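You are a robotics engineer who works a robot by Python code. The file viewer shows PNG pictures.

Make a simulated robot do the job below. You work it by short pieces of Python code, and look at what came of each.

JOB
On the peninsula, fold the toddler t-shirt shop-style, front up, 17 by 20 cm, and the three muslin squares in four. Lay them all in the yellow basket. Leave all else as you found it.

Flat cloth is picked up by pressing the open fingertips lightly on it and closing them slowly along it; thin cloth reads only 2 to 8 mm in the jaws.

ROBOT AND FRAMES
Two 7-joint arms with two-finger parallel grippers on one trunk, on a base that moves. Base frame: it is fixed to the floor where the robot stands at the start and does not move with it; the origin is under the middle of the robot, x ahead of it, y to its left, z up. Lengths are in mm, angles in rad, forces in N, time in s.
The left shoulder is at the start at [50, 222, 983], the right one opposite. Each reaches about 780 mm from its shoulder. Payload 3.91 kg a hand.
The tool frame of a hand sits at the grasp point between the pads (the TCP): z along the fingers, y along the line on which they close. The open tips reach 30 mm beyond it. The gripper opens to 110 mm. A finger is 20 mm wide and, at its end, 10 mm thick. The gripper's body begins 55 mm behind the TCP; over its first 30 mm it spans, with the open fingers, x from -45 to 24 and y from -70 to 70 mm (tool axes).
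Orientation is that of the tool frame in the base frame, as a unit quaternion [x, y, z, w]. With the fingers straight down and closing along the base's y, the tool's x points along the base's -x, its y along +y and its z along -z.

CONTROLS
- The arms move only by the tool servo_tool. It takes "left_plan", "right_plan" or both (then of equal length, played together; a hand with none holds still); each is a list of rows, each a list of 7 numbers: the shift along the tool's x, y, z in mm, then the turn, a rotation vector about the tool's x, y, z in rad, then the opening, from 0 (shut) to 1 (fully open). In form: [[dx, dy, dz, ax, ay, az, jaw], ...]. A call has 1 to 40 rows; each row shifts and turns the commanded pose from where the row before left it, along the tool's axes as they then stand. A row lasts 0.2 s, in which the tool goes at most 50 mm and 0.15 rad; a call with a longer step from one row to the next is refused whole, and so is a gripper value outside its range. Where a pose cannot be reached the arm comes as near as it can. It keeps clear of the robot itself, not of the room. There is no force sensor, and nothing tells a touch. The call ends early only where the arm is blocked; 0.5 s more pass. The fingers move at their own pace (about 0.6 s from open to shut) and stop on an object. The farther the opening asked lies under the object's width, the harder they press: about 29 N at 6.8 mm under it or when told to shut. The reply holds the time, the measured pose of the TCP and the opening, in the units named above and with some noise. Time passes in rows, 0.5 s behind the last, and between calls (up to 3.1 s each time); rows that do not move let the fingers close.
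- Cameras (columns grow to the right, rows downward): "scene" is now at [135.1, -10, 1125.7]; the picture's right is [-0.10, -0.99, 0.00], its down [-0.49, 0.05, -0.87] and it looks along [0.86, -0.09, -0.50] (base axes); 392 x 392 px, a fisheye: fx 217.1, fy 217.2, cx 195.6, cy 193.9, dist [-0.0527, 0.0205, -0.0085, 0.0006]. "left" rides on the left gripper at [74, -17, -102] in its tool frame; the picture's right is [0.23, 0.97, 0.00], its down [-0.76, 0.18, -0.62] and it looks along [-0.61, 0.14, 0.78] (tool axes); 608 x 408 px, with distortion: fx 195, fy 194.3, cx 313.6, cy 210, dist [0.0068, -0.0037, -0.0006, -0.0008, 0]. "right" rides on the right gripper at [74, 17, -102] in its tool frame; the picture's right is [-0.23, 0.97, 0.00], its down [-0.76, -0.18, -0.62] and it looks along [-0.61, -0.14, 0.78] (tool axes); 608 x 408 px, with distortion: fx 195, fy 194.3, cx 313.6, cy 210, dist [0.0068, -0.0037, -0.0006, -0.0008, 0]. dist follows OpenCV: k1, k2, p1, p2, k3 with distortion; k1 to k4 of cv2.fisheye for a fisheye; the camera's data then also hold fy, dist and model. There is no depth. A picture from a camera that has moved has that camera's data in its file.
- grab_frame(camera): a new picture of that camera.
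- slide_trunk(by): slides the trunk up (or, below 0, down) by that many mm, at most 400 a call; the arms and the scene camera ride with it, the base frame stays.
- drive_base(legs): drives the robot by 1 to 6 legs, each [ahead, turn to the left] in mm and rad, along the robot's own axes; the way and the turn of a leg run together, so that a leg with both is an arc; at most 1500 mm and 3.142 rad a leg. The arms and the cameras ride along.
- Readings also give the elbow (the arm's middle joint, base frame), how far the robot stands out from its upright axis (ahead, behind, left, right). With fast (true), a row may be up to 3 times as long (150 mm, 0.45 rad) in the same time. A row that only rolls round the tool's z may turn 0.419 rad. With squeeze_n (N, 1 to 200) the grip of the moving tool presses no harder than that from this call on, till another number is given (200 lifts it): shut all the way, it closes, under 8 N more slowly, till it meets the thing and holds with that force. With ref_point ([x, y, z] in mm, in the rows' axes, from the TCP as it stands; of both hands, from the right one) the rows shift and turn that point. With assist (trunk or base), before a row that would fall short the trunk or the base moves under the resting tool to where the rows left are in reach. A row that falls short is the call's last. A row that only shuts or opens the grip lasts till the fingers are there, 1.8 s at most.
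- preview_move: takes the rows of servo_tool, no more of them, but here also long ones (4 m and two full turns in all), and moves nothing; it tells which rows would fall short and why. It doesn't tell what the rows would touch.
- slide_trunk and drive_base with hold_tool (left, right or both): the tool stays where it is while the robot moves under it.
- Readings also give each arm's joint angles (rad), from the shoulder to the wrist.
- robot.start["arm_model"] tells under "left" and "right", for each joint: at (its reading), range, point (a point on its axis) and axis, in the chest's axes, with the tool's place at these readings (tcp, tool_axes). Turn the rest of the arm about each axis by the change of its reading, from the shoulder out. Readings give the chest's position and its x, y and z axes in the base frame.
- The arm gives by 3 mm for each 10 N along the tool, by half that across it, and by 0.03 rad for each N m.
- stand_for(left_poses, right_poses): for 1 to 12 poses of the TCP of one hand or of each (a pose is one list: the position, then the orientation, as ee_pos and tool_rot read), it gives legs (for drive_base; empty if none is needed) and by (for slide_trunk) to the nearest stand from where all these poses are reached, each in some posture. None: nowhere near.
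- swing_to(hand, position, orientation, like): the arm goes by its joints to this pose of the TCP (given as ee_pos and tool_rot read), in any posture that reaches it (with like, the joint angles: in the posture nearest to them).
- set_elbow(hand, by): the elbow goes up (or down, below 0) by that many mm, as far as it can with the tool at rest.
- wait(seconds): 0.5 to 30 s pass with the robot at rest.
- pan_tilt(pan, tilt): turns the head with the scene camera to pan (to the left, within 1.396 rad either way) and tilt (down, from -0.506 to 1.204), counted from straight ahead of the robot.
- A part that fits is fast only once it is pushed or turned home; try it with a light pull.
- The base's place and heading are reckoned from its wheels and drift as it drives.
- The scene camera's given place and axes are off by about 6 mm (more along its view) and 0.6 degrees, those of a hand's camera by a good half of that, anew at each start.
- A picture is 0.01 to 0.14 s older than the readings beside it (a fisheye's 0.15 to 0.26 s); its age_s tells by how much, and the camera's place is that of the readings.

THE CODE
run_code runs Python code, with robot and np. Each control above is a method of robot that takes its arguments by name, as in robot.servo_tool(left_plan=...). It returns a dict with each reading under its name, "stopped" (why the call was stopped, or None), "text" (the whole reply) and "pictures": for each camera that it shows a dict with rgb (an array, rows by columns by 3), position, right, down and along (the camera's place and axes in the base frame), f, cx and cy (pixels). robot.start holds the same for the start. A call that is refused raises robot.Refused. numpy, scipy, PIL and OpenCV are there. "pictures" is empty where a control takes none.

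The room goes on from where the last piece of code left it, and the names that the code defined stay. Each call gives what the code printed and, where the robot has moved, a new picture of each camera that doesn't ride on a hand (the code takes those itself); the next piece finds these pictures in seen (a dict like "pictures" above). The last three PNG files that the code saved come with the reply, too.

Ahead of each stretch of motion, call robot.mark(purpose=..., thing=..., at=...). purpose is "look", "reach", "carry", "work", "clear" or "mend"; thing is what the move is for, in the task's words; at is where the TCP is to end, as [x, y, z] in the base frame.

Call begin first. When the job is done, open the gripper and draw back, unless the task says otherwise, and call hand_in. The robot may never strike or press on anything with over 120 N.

Request:
begin()

```text
The code runs in /workdir/runs/start0.
clock: 0.0
left_ee_pos: [388.5, 110.0, 1126.6]
left_tool_rot: [-0.002, 1.0, 0.002, 0.0]
left_width: 109.9
left_joint angles: [2.367, 0.41, -1.599, 1.312, -0.899, 2.012, -2.093]
left_elbow: [247.0, 323.0, 1183.0]
right_ee_pos: [290.3, -179.9, 1124.0]
right_tool_rot: [0.0, 1.0, -0.001, -0.001]
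right_width: 109.9
right_joint angles: [2.564, 0.74, -1.639, 1.724, -0.698, 2.012, -1.976]
right_elbow: [178.0, -408.0, 1178.0]
trunk travel left (down, up): [-225.0, 257.0]
robot x, y, heading: [-0.4, -0.3, -0.001]
stands out: [440.0, 290.0, 390.0, 470.0]
chest position: [0.0, -0.0, 983.0]
chest axes: [[1.0, 0.0, 0.0], [0.0, 1.0, 0.0], [0.0, 0.0, 1.0]]
head pan, tilt: [-0.105, 0.518]
at 0 s; pictures: scene
```

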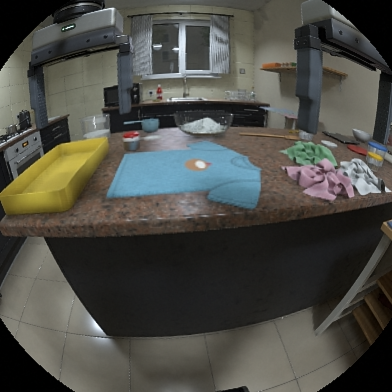

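```python
import json
print(robot.start.keys())
for k,v in robot.start.items():
    if k not in ('pictures',): print(k, v)
print({k:(v if k!='rgb' else v.shape) for k,v in robot.start['pictures']['scene'].items()})
print([m for m in dir(robot) if not m.startswith('_')])
from PIL import Image
def sv(p,name,s=1):
    im=Image.fromarray(np.asarray(p['rgb']).astype(np.uint8))
    if s!=1: im=im.resize((int(im.width*s),int(im.height*s)),Image.LANCZOS)
    im.save(name)
r=robot.grab_frame(camera='scene'); sv(r['pictures']['scene'],'scene.png',3)
l=robot.grab_frame(camera='left'); sv(l['pictures']['left'],'left.png',2)
rr=robot.grab_frame(camera='right'); sv(rr['pictures']['right'],'right.png',2)
print(rr['text']); print({k:(v if k!='rgb' else v.shape) for k,v in rr['pictures']['right'].items()})
```

```text
dict_keys(['stopped', 'text', 'clock', 'left_ee_pos', 'left_tool_rot', 'left_width', 'left_joint angles', 'left_elbow', 'right_ee_pos', 'right_tool_rot', 'right_width', 'right_joint angles', 'right_elbow', 'trunk travel left (down, up)', 'robot x, y, heading', 'stands out', 'chest position', 'chest axes', 'head pan, tilt', 'pictures', 'arm_model'])
stopped None
text clock: 0.0
left_ee_pos: [388.5, 110.0, 1126.6]
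left_tool_rot: [-0.002, 1.0, 0.002, 0.0]
left_width: 109.9
left_joint angles: [2.367, 0.41, -1.599, 1.312, -0.899, 2.012, -2.093]
left_elbow: [247.0, 323.0, 1183.0]
right_ee_pos: [290.3, -179.9, 1124.0]
right_tool_rot: [0.0, 1.0, -0.001, -0.001]
right_width: 109.9
right_joint angles: [2.564, 0.74, -1.639, 1.724, -0.698, 2.012, -1.976]
right_elbow: [178.0, -408.0, 1178.0]
trunk travel left (down, up): [-225.0, 257.0]
robot x, y, heading: [-0.4, -0.3, -0.001]
stands out: [440.0, 290.0, 390.0, 470.0]
chest position: [0.0, -0.0, 983.0]
chest axes: [[1.0, 0.0, 0.0], [0.0, 1.0, 0.0], [0.0, 0.0, 1.0]]
head pan, tilt: [-0.105, 0.518]
clock 0.0
left_ee_pos [388.5, 110.0, 1126.6]
left_tool_rot [-0.002, 1.0, 0.002, 0.0]
left_width 109.9
left_joint angles [2.367, 0.41, -1.599, 1.312, -0.899, 2.012, -2.093]
left_elbow [247.0, 323.0, 1183.0]
right_ee_pos [290.3, -179.9, 1124.0]
right_tool_rot [0.0, 1.0, -0.001, -0.001]
right_width 109.9
right_joint angles [2.564, 0.74, -1.639, 1.724, -0.698, 2.012, -1.976]
right_elbow [178.0, -408.0, 1178.0]
trunk travel left (down, up) [-225.0, 257.0]
robot x, y, heading [-0.4, -0.3, -0.001]
stands out [440.0, 290.0, 390.0, 470.0]
chest position [0.0, -0.0, 983.0]
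chest axes [[1.0, 0.0, 0.0], [0.0, 1.0, 0.0], [0.0, 0.0, 1.0]]
head pan, tilt [-0.105, 0.518]
arm_model {'left': {'at': [2.36614, 0.41085, -1.5982, 1.31249, -0.89954, 2.01149, -2.09282], 'range': [[-1.15192, 2.96706], [-0.40143, 2.56563], [-2.56563, 2.56563], [0.03491, 2.51327], [-2.86234, 2.86234], [-2.00713, 2.00713], [-3.00197, 3.00197]], 'point': [[50.0, 157.8, 0.0], [50.0, 222.2, 0.0], [107.3, 257.9, 58.4], [247.0, 322.8, 200.1], [299.6, 262.9, 250.5], [388.4, 109.4, 333.6], [388.4, 109.6, 278.6]], 'axis': [[0.0, -1.0, 0.0], [-0.714, 0.0, 0.7001], [-0.6418, -0.3994, -0.6546], [0.7061, 0.0251, -0.7076], [-0.4531, 0.784, -0.4244], [0.8652, 0.5013, 0.0023], [-0.0008, -0.0033, 1.0]], 'slides': [False, False, False, False, False, False, False], 'tcp': [388.5, 110.0, 143.6], 'tool_axes': [[-1.0, -0.0032, -0.0008], [-0.0032, 1.0, 0.0033], [0.0008, 0.0033, -1.0]]}, 'right': {'at': [2.56459, 0.73932, -1.63956, 1.72439, -0.69866, 2.01184, -1.97606], 'range': [[-1.15192, 2.96706], [-0.40143, 2.56563], [-2.56563, 2.56563], [0.03491, 2.51327], [-2.86234, 2.86234], [-2.00713, 2.00713], [-3.00197, 3.00197]], 'point': [[50.0, -157.8, 0.0], [50.0, -222.2, 0.0], [86.0, -282.4, 55.3], [178.5, -408.0, 194.8], [220.7, -342.4, 247.8], [290.7, -179.6, 331.0], [290.6, -179.7, 276.0]], 'axis': [[0.0, -1.0, 0.0], [0.8381, 0.0, -0.5456], [0.4031, -0.6738, 0.6192], [-0.8108, 0.0508, 0.5831], [0.3576, 0.8316, 0.4249], [-0.9189, 0.3946, 0.0011], [-0.0019, -0.0016, -1.0]], 'slides': [False, False, False, False, False, False, False], 'tcp': [290.3, -179.9, 141.0], 'tool_axes': [[-1.0, 0.0004, 0.0019], [0.0004, 1.0, -0.0016], [-0.0019, -0.0016, -1.0]]}}
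{'position': array([ 135.1,  -10. , 1125.7]), 'right': array([-0.1046, -0.9945,  0.    ]), 'down': array([-0.4927,  0.0518, -0.8687]), 'along': array([ 0.8639, -0.0909, -0.4954]), 'f': 217.1, 'cx': 195.6, 'cy': 193.9, 'fy': 217.2, 'dist': array([-0.0527,  0.0205, -0.0085,  0.0006]), 'model': 'fisheye', 'age_s': 0.193, 'rgb': (392, 392, 3)}
['Refused', 'start']
taken
{'position': array([ 216.3, -161.5, 1225.7]), 'right': array([ 0.2277,  0.9738, -0.002 ]), 'down': array([ 0.7622, -0.1769,  0.6226]), 'along': array([ 0.6059, -0.1433, -0.7825]), 'f': 195.0, 'cx': 313.6, 'cy': 210.0, 'fy': 194.3, 'dist': array([ 0.0068, -0.0037, -0.0006, -0.0008,  0.    ]), 'model': 'radial', 'age_s': 0.023, 'rgb': (408, 608, 3)}
at 0 s; pictures: scene.png, left.png, right.png
```

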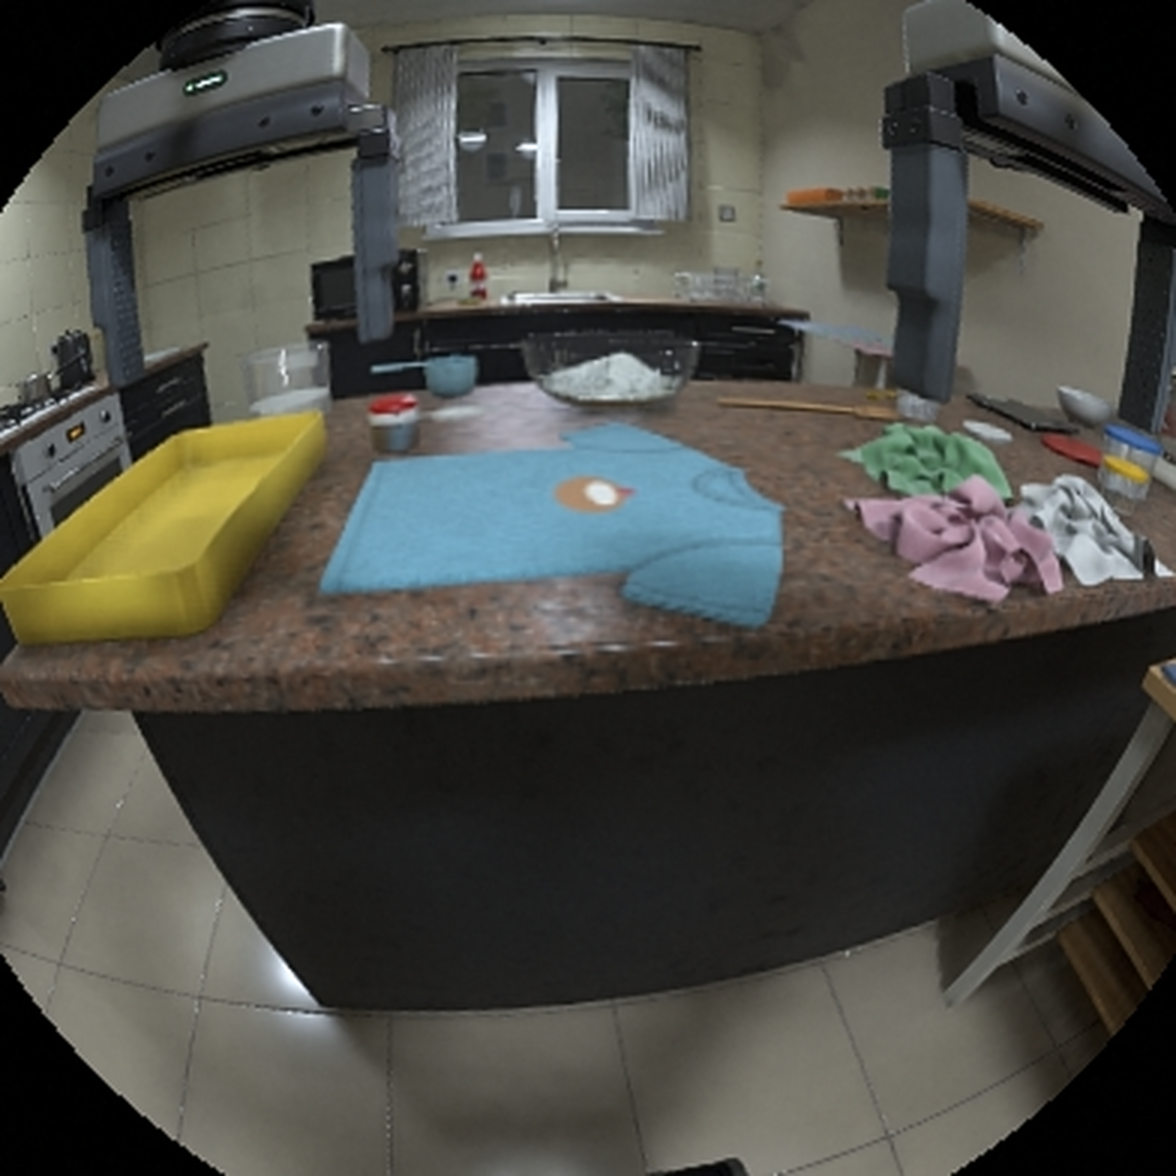

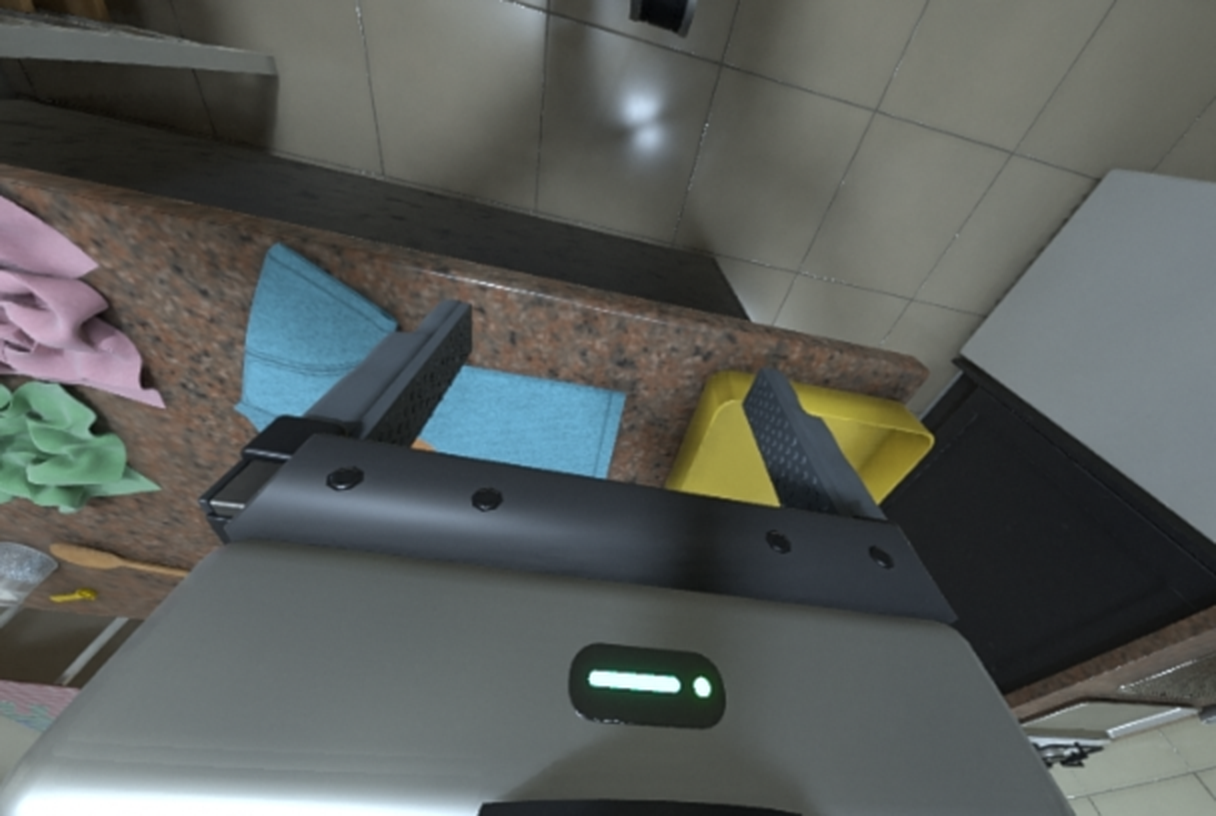

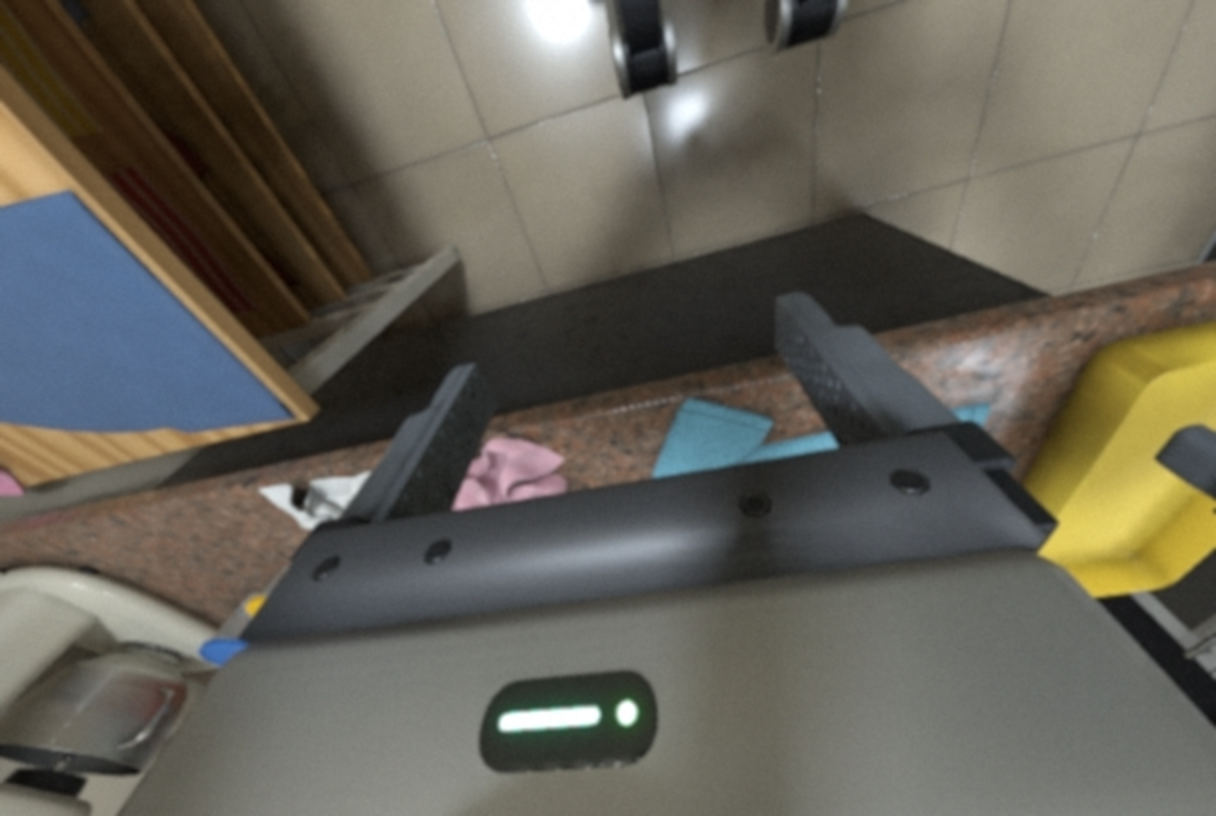

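```python
import cv2
from scipy.spatial.transform import Rotation as Rot
from PIL import ImageDraw
def Kof(p): return np.array([[p['f'],0,p['cx']],[0,p.get('fy',p['f']),p['cy']],[0,0,1.]])
def Rof(p):
    R=np.array([p['right'],p['down'],p['along']]).T
    u,s,vt=np.linalg.svd(R); return u@vt
def ray(p,uv):
    uv=np.array(uv,float).reshape(-1,1,2)
    if p['model']=='fisheye':
        n=cv2.fisheye.undistortPoints(uv,Kof(p),np.array(p['dist']).reshape(4,1))
    else:
        n=cv2.undistortPoints(uv,Kof(p),np.array(p['dist']))
    n=n.reshape(-1,2); d=np.c_[n,np.ones(len(n))]@Rof(p).T
    return d/np.linalg.norm(d,axis=1,keepdims=True)
def onz(p,uv,z):
    d=ray(p,uv); o=np.array(p['position']); t=(z-o[2])/d[:,2]
    return o+d*t[:,None]
def proj(p,P):
    P=np.array(P,float).reshape(-1,3); c=(P-np.array(p['position']))@Rof(p)
    if p['model']=='fisheye':
        r=np.hypot(c[:,0],c[:,1]); th=np.arctan2(r,c[:,2]); k=p['dist']
        td=th*(1+k[0]*th**2+k[1]*th**4+k[2]*th**6+k[3]*th**8)
        s=td/np.maximum(r,1e-9); x=c[:,0]*s; y=c[:,1]*s
        bad=th>1.35
    else:
        zz=np.maximum(c[:,2],1e-6); x=c[:,0]/zz; y=c[:,1]/zz; k=p['dist']; r2=x*x+y*y
        bad=(c[:,2]<=1)|(r2>4.5)
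        f=1+k[0]*r2+k[1]*r2**2+k[4]*r2**3
        x,y=x*f+2*k[2]*x*y+k[3]*(r2+2*x*x), y*f+k[2]*(r2+2*y*y)+2*k[3]*x*y
    uv=np.c_[x*p['f']+p['cx'],y*p.get('fy',p['f'])+p['cy']]
    uv[bad]=-1000
    return uv
def tri(obs):
    A=np.zeros((3,3)); b=np.zeros(3); L=[]
    for p,uv in obs:
        d=ray(p,uv)[0]; o=np.array(p['position']); M=np.eye(3)-np.outer(d,d); A+=M; b+=M@o; L.append((M,o))
    X=np.linalg.solve(A,b)
    return X,[float(np.linalg.norm(M@(X-o))) for M,o in L]
def top(p,z,xr,yr,s=1.5,name=None,grid=50,marks=None):
    # top view: up = +x, left = +y
    H=int((xr[1]-xr[0])*s); W=int((yr[1]-yr[0])*s)
    X,Y=np.meshgrid(xr[1]-(np.arange(H)+.5)/s, yr[1]-(np.arange(W)+.5)/s,indexing='ij')
    uv=proj(p,np.c_[X.ravel(),Y.ravel(),np.full(X.size,z)]).astype(np.float32)
    im=cv2.remap(np.asarray(p['rgb']).astype(np.uint8),uv[:,0].reshape(H,W),uv[:,1].reshape(H,W),cv2.INTER_CUBIC)
    if name:
        I=Image.fromarray(im).convert('RGBA'); ov=Image.new('RGBA',I.size,(0,0,0,0)); d=ImageDraw.Draw(ov)
        if grid:
            for x in range(int(np.ceil(xr[0]/grid))*grid,int(xr[1])+1,grid):
                v=(xr[1]-x)*s; d.line([(0,v),(W,v)],fill=(255,255,255,60)); d.text((2,v+1),str(x),fill=(255,255,0,255))
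            for y in range(int(np.ceil(yr[0]/grid))*grid,int(yr[1])+1,grid):
                u=(yr[1]-y)*s; d.line([(u,0),(u,H)],fill=(255,255,255,60)); d.text((u+2,2),str(y),fill=(255,255,0,255))
        if marks is not None:
            for m in marks:
                u=(yr[1]-m[1])*s; v=(xr[1]-m[0])*s; d.ellipse([u-3,v-3,u+3,v+3],outline=(255,0,0,255))
        Image.alpha_composite(I,ov).convert('RGB').save(name)
    return im
S0=r['pictures']['scene']; L0=l['pictures']['left']; R0=rr['pictures']['right']
def f3(u,v,s): return [(u+.5)/s-.5,(v+.5)/s-.5]
for nm,a,b,c in [('hem near',(321,594),(626,393),(990,407)),('sleeve outer',(768,626),(277,243),(688,399)),('sleeve inner',(622,596),(399,325),(773,420)),('pink tip',(846,501),(165,407),None),('green tip',(838,455),(160,488),None),('neck',(783,509),(234,407),None)]:
    o=[(S0,f3(*a,3)),(L0,f3(*b,2))]
    print(nm,tri(o))
    if c: print('   ',tri(o+[(R0,f3(*c,2))]), tri([o[1],(R0,f3(*c,2))]))
```

```text
hem near (array([537.39019346, 144.26745627, 897.3288195 ]), [0.3058292897374045, 0.3058292897373842])
    (array([533.43195799, 143.85924398, 901.65888431]), [2.2043245086664016, 1.175505017332086, 2.1394179996908256]) (array([531.07052301, 142.79277053, 905.95391769]), [0.5926687803157452, 0.5926687803158962])
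sleeve outer (array([ 460.42690093, -159.35989272,  898.61840216]), [2.179947167652046, 2.1799471676520943])
    (array([ 456.45507409, -156.09792225,  901.58103892]), [3.2716298998906908, 2.550995798592027, 2.523302412573505]) (array([ 457.79664103, -155.15793942,  898.95414647]), [1.7090788697559207, 1.7090788697560937])
sleeve inner (array([511.58643564, -72.86589958, 897.80945905]), [0.250202762034207, 0.2502027620341179])
    (array([506.83770864, -70.92723917, 900.22338438]), [1.473743272775938, 2.751489747217269, 3.3416659199778174]) (array([507.46610208, -70.29357494, 899.04899709]), [2.94045052888825, 2.9404505288884035])
pink tip (array([ 664.20767428, -320.81609565,  899.28927519]), [0.32863826612659885, 0.3286382661266228])
green tip (array([ 806.52003583, -383.98325968,  900.31144317]), [1.3446014074199544, 1.3446014074199308])
neck (array([ 642.40417381, -243.75315293,  902.86537766]), [1.9242413807217182, 1.9242413807214729])
at 0 s; pictures: none, as the robot has not moved
```

```python
top(S0,898,(350,1300),(-1000,650),0.8,'top.png',100)
top(L0,898,(350,1300),(-1000,650),0.8,'topL.png',100)
top(R0,898,(-200,1000),(-1300,650),0.6,'topR.png',100)
```

```text
at 0 s; pictures: top.png, topL.png, topR.png
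```

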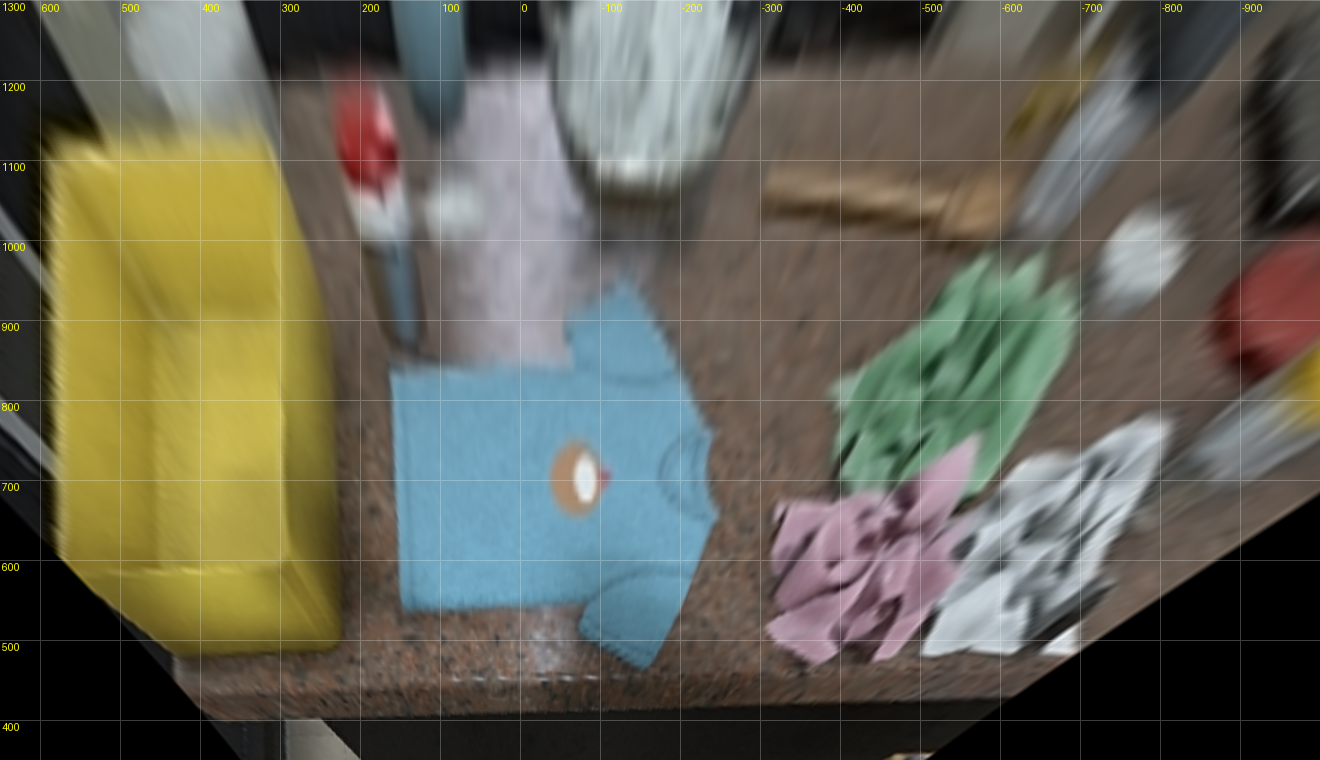

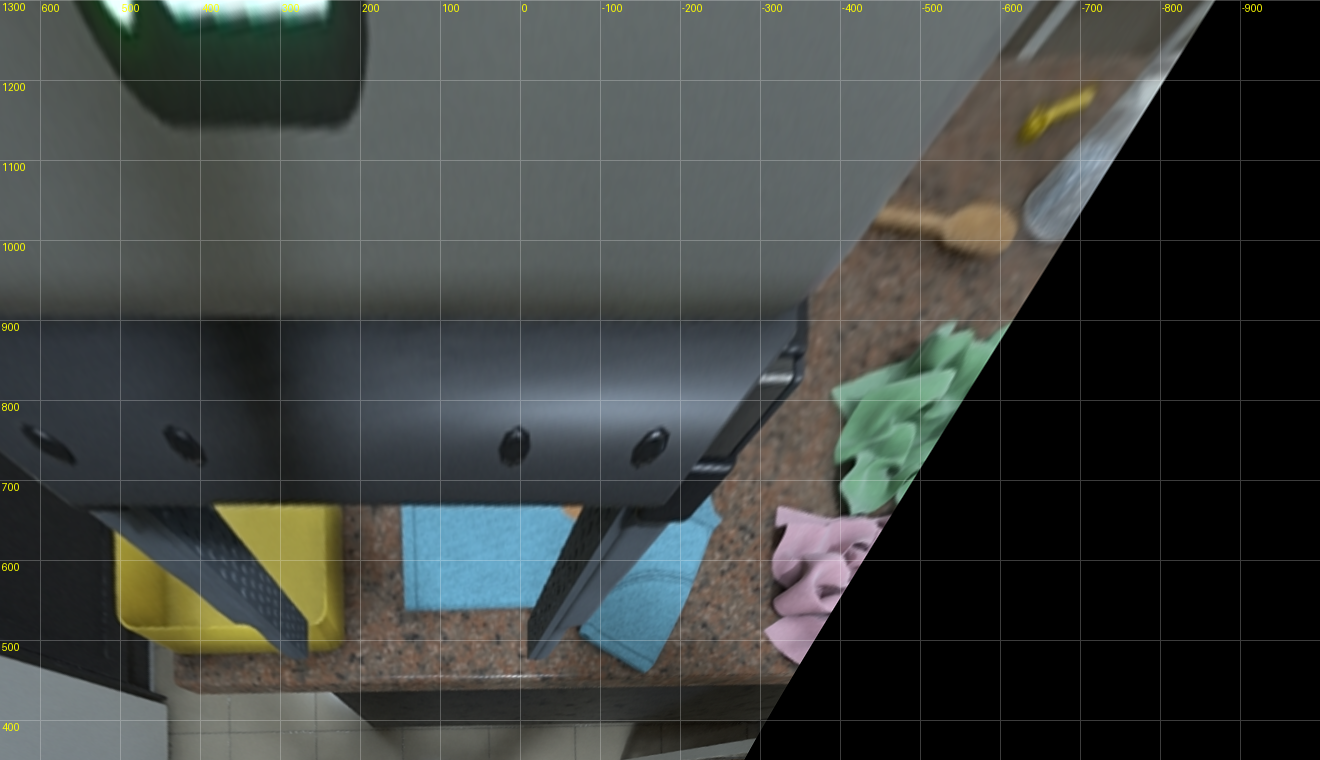

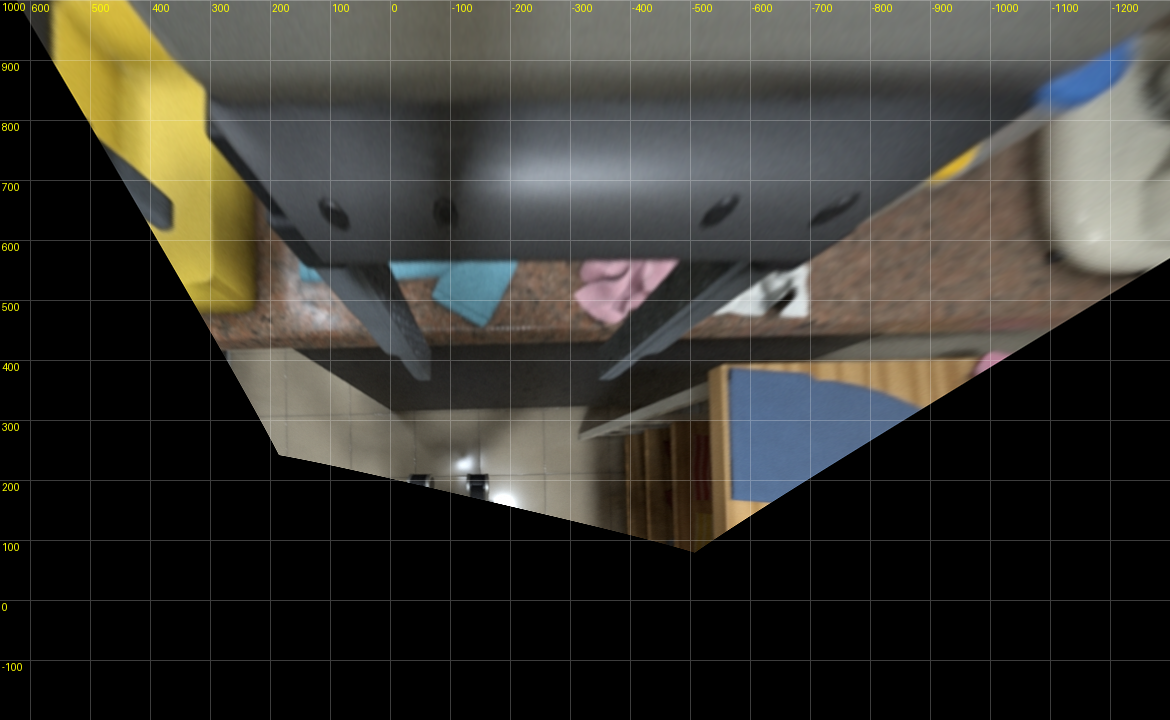

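```python
print('cabinet base',onz(S0,[f3(320,1005,3),f3(610,1000,3),f3(820,962,3),f3(950,1003,3)],0))
print('wheels',onz(R0,[f3(645,95,2),f3(805,45,2)],60), onz(L0,[f3(660,30,2)],60), onz(S0,[f3(700,1163,3)],100))
print('trolley corner',tri([(S0,f3(1148,668,3)),(R0,f3(318,410,2))]))
print('trolley foot',onz(R0,[f3(455,250,2)],0),onz(L0,[f3(275,65,2)],0))
print('basket rim near right',tri([(S0,f3(195,566,3)),(L0,f3(722,398,2))]), 'near left',tri([(S0,f3(2,590,3)),(L0,f3(925,428,2))]))
for z in (950,960,970): print(z,onz(S0,[f3(195,566,3),f3(2,590,3),f3(175,434,3),f3(322,412,3)],z).round())
print(onz(S0,[f3(205,632,3),f3(22,642,3),f3(326,455,3),f3(395,452,3)],898).round())
top(S0,0,(-100,1500),(-1200,1000),0.5,'floor.png',100)
```

```text
cabinet base [[ 592.74993337  436.57313994    0.        ]
 [ 603.16070706  -98.999642      0.        ]
 [ 604.72074886 -503.39347084    0.        ]
 [ 422.63973964 -732.71767864    0.        ]]
wheels [[ 198.76153744 -118.6726067    60.        ]
 [ 195.83762021  233.94906942   60.        ]] [[172.19398298 132.75314785  60.        ]] [[ 241.49969569 -182.57747856  100.        ]]
trolley corner (array([ 424.43456725, -616.817238  ,  823.74428106]), [4.3334756000468015, 4.333475600046546])
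trolley foot [[ 416.76225056 -737.77245681    0.        ]] [[ 426.50974801 -718.05918677    0.        ]]
basket rim near right (array([487.67913666, 216.80253198, 951.68886999]), [1.3038243992792637, 1.3038243992791807]) near left (array([476.13429557, 416.04519837, 951.06995508]), [1.3659980147336823, 1.3659980147336976])
950 [[492. 218. 950.]
 [478. 421. 950.]
 [885. 451. 950.]
 [891. 235. 950.]]
960 [[471. 205. 960.]
 [459. 396. 960.]
 [843. 424. 960.]
 [848. 221. 960.]]
970 [[451. 192. 970.]
 [439. 372. 970.]
 [800. 398. 970.]
 [805. 207. 970.]]
[[490. 226. 898.]
 [482. 427. 898.]
 [878. 233. 898.]
 [865. 142. 898.]]
at 0 s; pictures: floor.png
```

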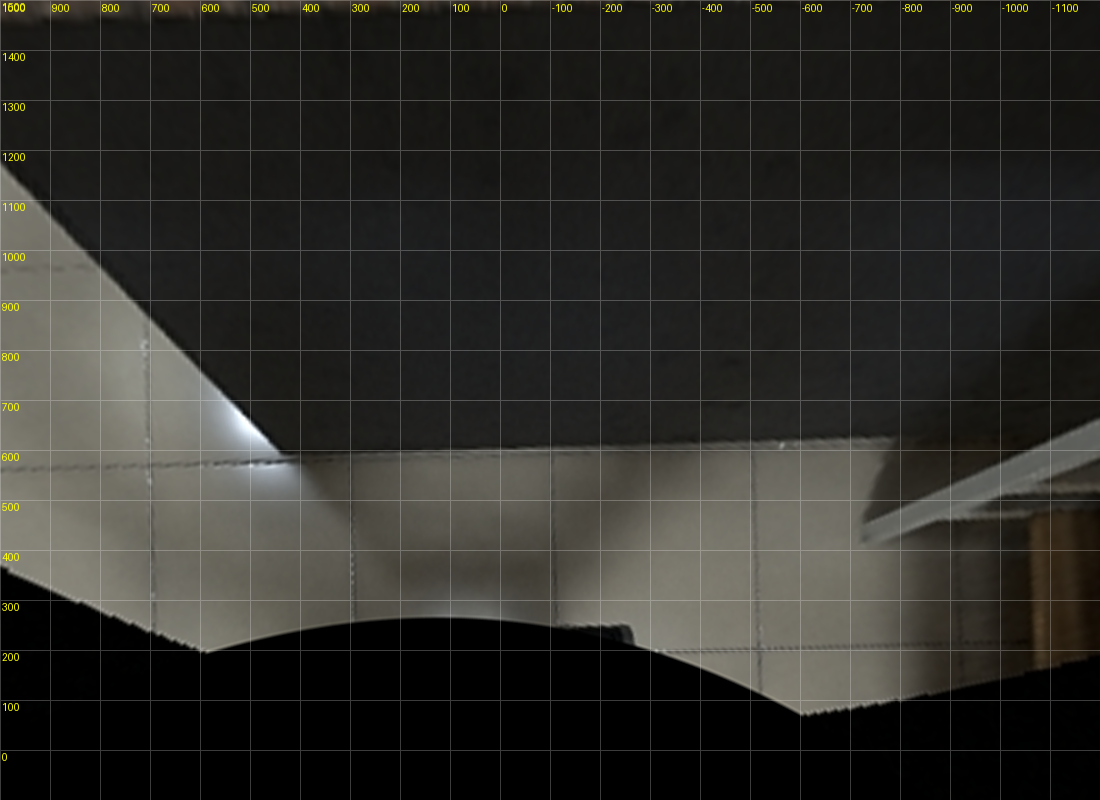

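```python
from scipy.optimize import least_squares
AM=robot.start['arm_model']
def fk(hand,q):
    m=AM[hand]; R=np.eye(3); t=np.zeros(3); pts=[]
    for i in range(7):
        a=np.array(m['axis'][i]); a=a/np.linalg.norm(a); p=np.array(m['point'][i])
        pts.append(R@p+t)
        Ri=Rot.from_rotvec(a*(q[i]-m['at'][i])).as_matrix(); ti=p-Ri@p
        t=R@ti+t; R=R@Ri
    return R@np.array(m['tcp'])+t, R@np.array(m['tool_axes']).T, pts
DOWN=np.diag([-1.,1,-1])
def ori(yaw=0,tilt=0,az=0):
    # fingers down, turned by yaw (deg, ccw), then leaned so that the tips point by tilt (deg) toward azimuth az
    R=Rot.from_euler('z',yaw,degrees=True).as_matrix()@DOWN
    a=np.radians(az); ax=np.array([np.sin(a),-np.cos(a),0])
    return Rot.from_rotvec(ax*np.radians(tilt)).as_matrix()@R
def ik(hand,p,R,chest,q0=None,n=6,head=0):
    m=AM[hand]; lo,hi=np.array(m['range']).T
    Rc=Rot.from_euler('z',head).as_matrix(); pc=Rc.T@(np.array(p)-np.array(chest)); Rr=Rc.T@R
    best=None; rng=np.random.default_rng(0)
    for k in range(n):
        qi=np.clip((np.array(m['at']) if q0 is None else np.array(q0))+(rng.normal(0,.6,7) if k else 0),lo+.02,hi-.02)
        def f(q):
            P,Q,_=fk(hand,q); return np.r_[P-pc,200*Rot.from_matrix(Q@Rr.T).as_rotvec(),0.3*(q-qi)]
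        s=least_squares(f,qi,bounds=(lo+.01,hi-.01)); e=np.linalg.norm(s.fun[:6])
        if best is None or e<best[0]-.2: best=(e,s.x)
        if e<.5: break
    return round(best[0],1),best[1].round(2)
print(ori(0,30,0)[:,2])
for cx in (180,220,260):
  ch=[cx,0,1235]; print('chest',ch)
  for hand,p,R in [('left',(605,140,928),ori(90)),('right',(605,-205,928),ori(-90)),('left',(605,140,928),ori(-90)),('left',(605,140,1280),ori(90)),('left',(480,140,1250),ori(90)),('left',(790,140,928),ori(90)),('left',(770,140,928),ori(90,40,0)),('left',(860,330,940),ori(0)),('right',(806,-385,928),ori(0)),('right',(480,-690,928),ori(0)),('left',(640,-230,928),ori(0))]:
    print('  ',hand,p,ik(hand,p,R,ch))
q=lambda R:list(Rot.from_matrix(R).as_quat())
print(robot.stand_for(left_poses=[[605,140,928]+q(ori(90)),[790,140,928]+q(ori(90)),[840,330,940]+q(ori(0))],right_poses=[[605,-205,928]+q(ori(-90)),[790,-205,928]+q(ori(-90)),[806,-385,928]+q(ori(0))]))
```

```text
[ 0.5        0.        -0.8660254]
chest [180, 0, 1235]
   left (605, 140, 928) (np.float64(0.0), array([ 1.58,  0.61, -1.98,  1.77, -1.65,  1.18, -0.39]))
   right (605, -205, 928) (np.float64(0.0), array([ 1.68,  0.76, -2.11,  1.81, -1.6 ,  1.1 , -0.54]))
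   left (605, 140, 928) (np.float64(46.3), array([ 1.98,  0.31, -2.56,  1.97, -1.75,  0.67, -2.99]))
   left (605, 140, 1280) (np.float64(0.0), array([ 2.42,  0.51, -2.  ,  1.53, -0.85,  1.66, -0.68]))
   left (480, 140, 1250) (np.float64(0.0), array([ 2.67,  0.68, -2.05,  2.07, -0.72,  1.5 , -0.43]))
   left (790, 140, 928) (np.float64(0.0), array([ 1.47,  0.07, -2.  ,  0.49, -1.22,  1.28, -1.19]))
   left (770, 140, 928) (np.float64(0.0), array([ 1.21,  0.55, -1.58,  1.5 , -2.54,  1.03, -0.33]))
   left (860, 330, 940) (np.float64(51.4), array([ 1.41,  0.35, -1.67,  0.41, -1.57,  1.22, -2.99]))
   right (806, -385, 928) (np.float64(33.3), array([ 1.39,  0.55, -1.67,  0.61, -1.57,  1.25, -2.99]))
   right (480, -690, 928) (np.float64(78.5), array([-0.3 ,  1.81, -0.5 ,  1.45, -1.57,  0.74, -2.99]))
   left (640, -230, 928) (np.float64(50.4), array([ 1.28, -0.39, -1.57,  0.78, -1.85,  1.29, -1.95]))
chest [220, 0, 1235]
   left (605, 140, 928) (np.float64(0.0), array([ 1.53,  0.68, -1.93,  1.94, -1.74,  1.22, -0.27]))
   right (605, -205, 928) (np.float64(0.0), array([ 1.65,  0.85, -2.08,  1.98, -1.71,  1.14, -0.42]))
   left (605, 140, 928) (np.float64(31.5), array([ 2.  ,  0.33, -2.56,  2.06, -1.74,  0.68, -2.99]))
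   left (605, 140, 1280) (np.float64(0.0), array([ 2.51,  0.57, -2.02,  1.7 , -0.8 ,  1.62, -0.61]))
   left (480, 140, 1250) (np.float64(0.0), array([ 2.78,  0.71, -2.06,  2.19, -0.64,  1.47, -0.38]))
   left (790, 140, 928) (np.float64(0.0), array([ 1.56,  0.26, -2.06,  0.95, -1.27,  1.17, -0.94]))
   left (770, 140, 928) (np.float64(0.0), array([ 1.17,  0.63, -1.58,  1.69, -2.61,  1.12, -0.24]))
   left (860, 330, 940) (np.float64(25.8), array([ 1.41,  0.42, -1.64,  0.51, -1.57,  1.3 , -2.99]))
   right (806, -385, 928) (np.float64(12.6), array([ 1.38,  0.65, -1.64,  0.76, -1.57,  1.3 , -2.99]))
   right (480, -690, 928) (np.float64(76.9), array([-0.1 ,  1.87, -0.8 ,  1.54, -1.57,  0.64, -2.99]))
   left (640, -230, 928) (np.float64(39.1), array([ 1.25, -0.39, -1.57,  0.88, -1.88,  1.35, -1.85]))
chest [260, 0, 1235]
   left (605, 140, 928) (np.float64(0.0), array([ 1.48,  0.73, -1.9 ,  2.09, -1.83,  1.27, -0.16]))
   right (605, -205, 928) (np.float64(0.0), array([ 1.61,  0.93, -2.06,  2.13, -1.81,  1.18, -0.32]))
   left (605, 140, 928) (np.float64(16.5), array([ 2.01,  0.35, -2.56,  2.15, -1.73,  0.69, -2.99]))
   left (605, 140, 1280) (np.float64(0.0), array([ 2.61,  0.62, -2.03,  1.84, -0.74,  1.6 , -0.54]))
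   left (480, 140, 1250) (np.float64(0.0), array([ 2.9 ,  0.73, -2.05,  2.29, -0.54,  1.44, -0.34]))
   left (790, 140, 928) (np.float64(0.0), array([ 1.61,  0.37, -2.07,  1.23, -1.36,  1.13, -0.77]))
   left (770, 140, 928) (np.float64(0.0), array([ 1.14,  0.69, -1.59,  1.85, -2.68,  1.2 , -0.16]))
   left (860, 330, 940) (np.float64(2.1), array([ 1.39,  0.51, -1.61,  0.65, -1.57,  1.37, -2.99]))
   right (806, -385, 928) (np.float64(0.0), array([ 1.58,  0.75, -2.08,  0.98, -1.27,  1.16, -2.97]))
   right (480, -690, 928) (np.float64(76.0), array([-0.04,  1.94, -1.  ,  1.62, -1.57,  0.5 , -2.99]))
   left (640, -230, 928) (np.float64(30.6), array([ 1.22, -0.39, -1.57,  0.99, -1.92,  1.4 , -1.75]))
{'stopped': None, 'text': 'legs: None\nby: None', 'legs': None, 'by': None, 'pictures': {}}
at 0 s; pictures: scene
```

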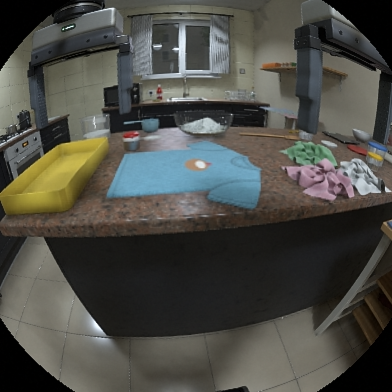

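```python
for x in (780,820,860,900,950,1000):
    s=robot.stand_for(left_poses=[[x,200,928]+q(ori(90))],right_poses=[[x,-200,928]+q(ori(-90))]); print(x,s['legs'],s['by'])
robot.mark(purpose='look',thing='t-shirt, muslin squares and basket',at=[388,110,1376])
a=robot.slide_trunk(by=250); print(a['text'])
a=robot.pan_tilt(pan=-0.1,tilt=1.0); print(a['text'])
S=robot.grab_frame(camera='scene')['pictures']['scene']; sv(S,'scene.png',3)
top(S,898,(100,1250),(-900,600),0.85,'top.png',100)
```

```text
780 [[225.0, 0.0]] 100.0
820 [[225.0, 0.0]] 100.0
860 None None
900 None None
950 None None
1000 None None
clock: 3.5
left_ee_pos: [388.3, 109.9, 1376.3]
left_tool_rot: [-0.002, 1.0, 0.002, 0.001]
left_width: 109.9
left_joint angles: [2.365, 0.414, -1.599, 1.321, -0.899, 2.007, -2.089]
left_elbow: [247.0, 324.0, 1434.0]
right_ee_pos: [290.5, -179.8, 1373.4]
right_tool_rot: [0.0, 1.0, -0.001, -0.001]
right_width: 109.9
right_joint angles: [2.562, 0.742, -1.639, 1.731, -0.7, 2.007, -1.974]
right_elbow: [179.0, -409.0, 1428.0]
trunk travel left (down, up): [-475.0, 7.0]
robot x, y, heading: [-0.4, -0.3, -0.001]
stands out: [430.0, 290.0, 390.0, 470.0]
chest position: [0.1, -0.1, 1234.1]
chest axes: [[1.0, 0.0, -0.0001], [0.0, 1.0, 0.0001], [0.0001, -0.0001, 1.0]]
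head pan, tilt: [-0.105, 0.518]
clock: 4.8
left_ee_pos: [388.2, 110.0, 1376.7]
left_tool_rot: [-0.002, 1.0, 0.002, 0.001]
left_width: 109.9
left_joint angles: [2.367, 0.414, -1.599, 1.318, -0.899, 2.009, -2.091]
left_elbow: [247.0, 323.0, 1434.0]
right_ee_pos: [290.3, -179.8, 1373.9]
right_tool_rot: [0.0, 1.0, -0.001, -0.001]
right_width: 109.9
right_joint angles: [2.564, 0.742, -1.639, 1.728, -0.7, 2.009, -1.976]
right_elbow: [179.0, -408.0, 1428.0]
trunk travel left (down, up): [-475.0, 7.0]
robot x, y, heading: [-0.4, -0.3, -0.001]
stands out: [430.0, 290.0, 390.0, 470.0]
chest position: [-0.0, 0.0, 1233.9]
chest axes: [[1.0, 0.0, 0.0], [0.0, 1.0, 0.0], [0.0, 0.0, 1.0]]
head pan, tilt: [-0.099, 1.0]
at 5 s; pictures: scene, scene.png, top.png
```

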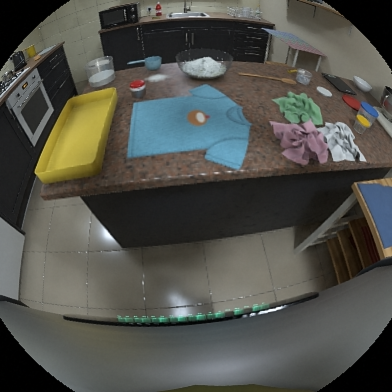

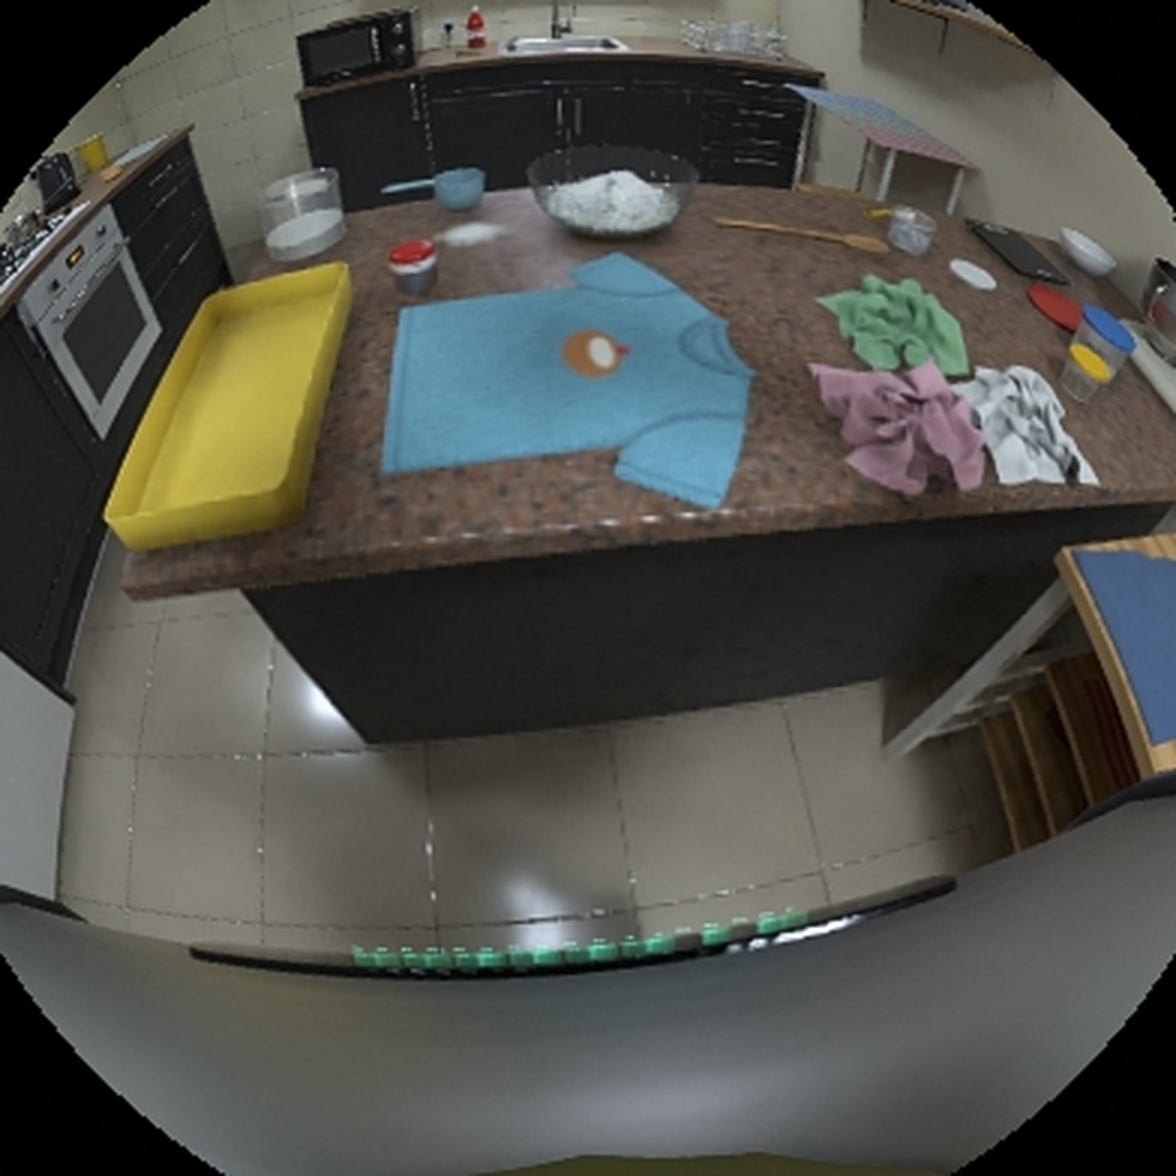

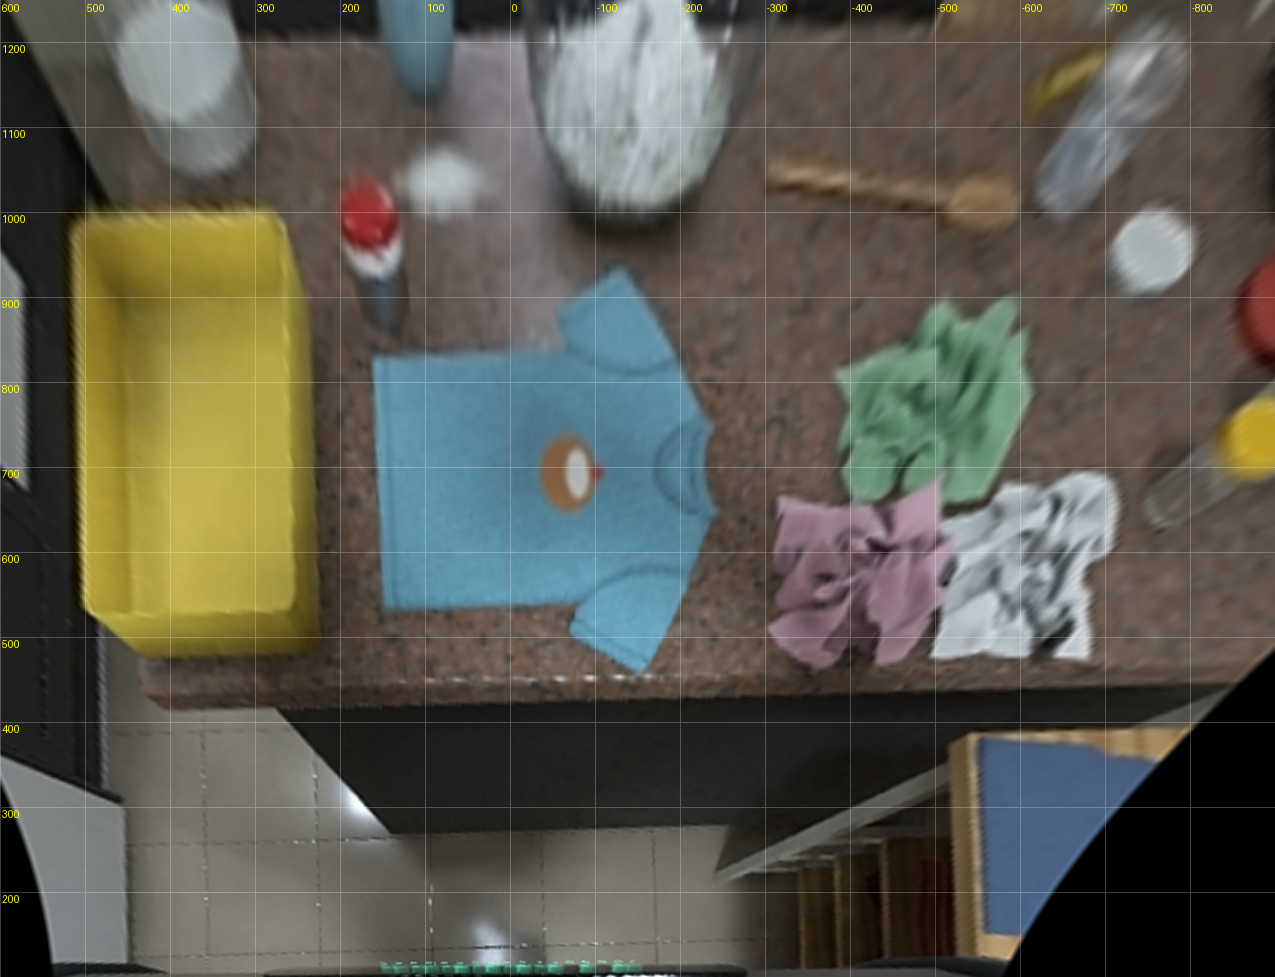

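```python
for x in (700,740,760,780,800,820,830,840,850,860):
    s=robot.stand_for(left_poses=[[x,200,928]+q(ori(90))],right_poses=[[x,-200,928]+q(ori(-90))]); print(x,s['legs'],s['by'])
for x in (800,820,840,860,900):
    s=robot.stand_for(left_poses=[[x,200,1400]+q(ori(90))],right_poses=[[x,-200,1400]+q(ori(-90))]); print('high',x,s['legs'],s['by'])
for x in (-200,-400,-600):
    s=robot.stand_for(left_poses=[[x,200,928]+q(ori(90))],right_poses=[[x,-200,928]+q(ori(-90))]); print(x,s['legs'],s['by'])
S1=S
```

```text
700 [[225.0, 0.0]] 0.0
740 [[225.0, 0.0]] -100.0
760 [[225.0, 0.0]] -100.0
780 [[225.0, 0.0]] -100.0
800 [[225.0, 0.0]] -100.0
820 [[225.0, 0.0]] -100.0
830 [[225.0, 0.0]] -100.0
840 None None
850 None None
860 None None
high 800 None None
high 820 None None
high 840 None None
high 860 None None
high 900 None None
-200 [] 0.0
-400 [] 0.0
-600 [[-225.0, 0.0]] 0.0
at 5 s; pictures: scene
```

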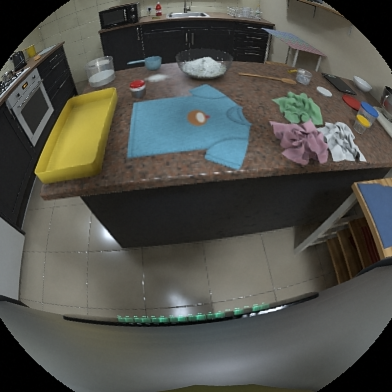

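```python
robot.mark(purpose='reach',thing='toddler t-shirt',at=[628,110,1376])
a=robot.drive_base(legs=[[240,0]]); print(a['text']); ST=a
S=robot.grab_frame(camera='scene')['pictures']['scene']; sv(S,'scene.png',3)
top(S,898,(400,1100),(-750,500),1.1,'top.png',50)
Lp=robot.grab_frame(camera='left')['pictures']['left']; Rp=robot.grab_frame(camera='right')['pictures']['right']
sv(Lp,'left.png',2)
S2=S
```

```text
clock: 7.0
left_ee_pos: [634.0, 110.4, 1376.6]
left_tool_rot: [-0.001, 1.0, 0.002, 0.0]
left_width: 109.9
left_joint angles: [2.367, 0.412, -1.599, 1.318, -0.899, 2.009, -2.091]
left_elbow: [493.0, 324.0, 1434.0]
right_ee_pos: [535.6, -179.2, 1373.9]
right_tool_rot: [0.001, 1.0, -0.001, -0.001]
right_width: 109.9
right_joint angles: [2.564, 0.74, -1.639, 1.728, -0.7, 2.009, -1.976]
right_elbow: [423.0, -408.0, 1428.0]
trunk travel left (down, up): [-476.0, 7.0]
robot x, y, heading: [243.0, 2.9, -0.005]
stands out: [440.0, 290.0, 390.0, 470.0]
chest position: [245.5, 1.1, 1233.9]
chest axes: [[1.0, -0.0018, -0.0004], [0.0018, 1.0, 0.0], [0.0004, 0.0, 1.0]]
head pan, tilt: [-0.099, 1.0]
at 7 s; pictures: scene, scene.png, top.png, left.png
```

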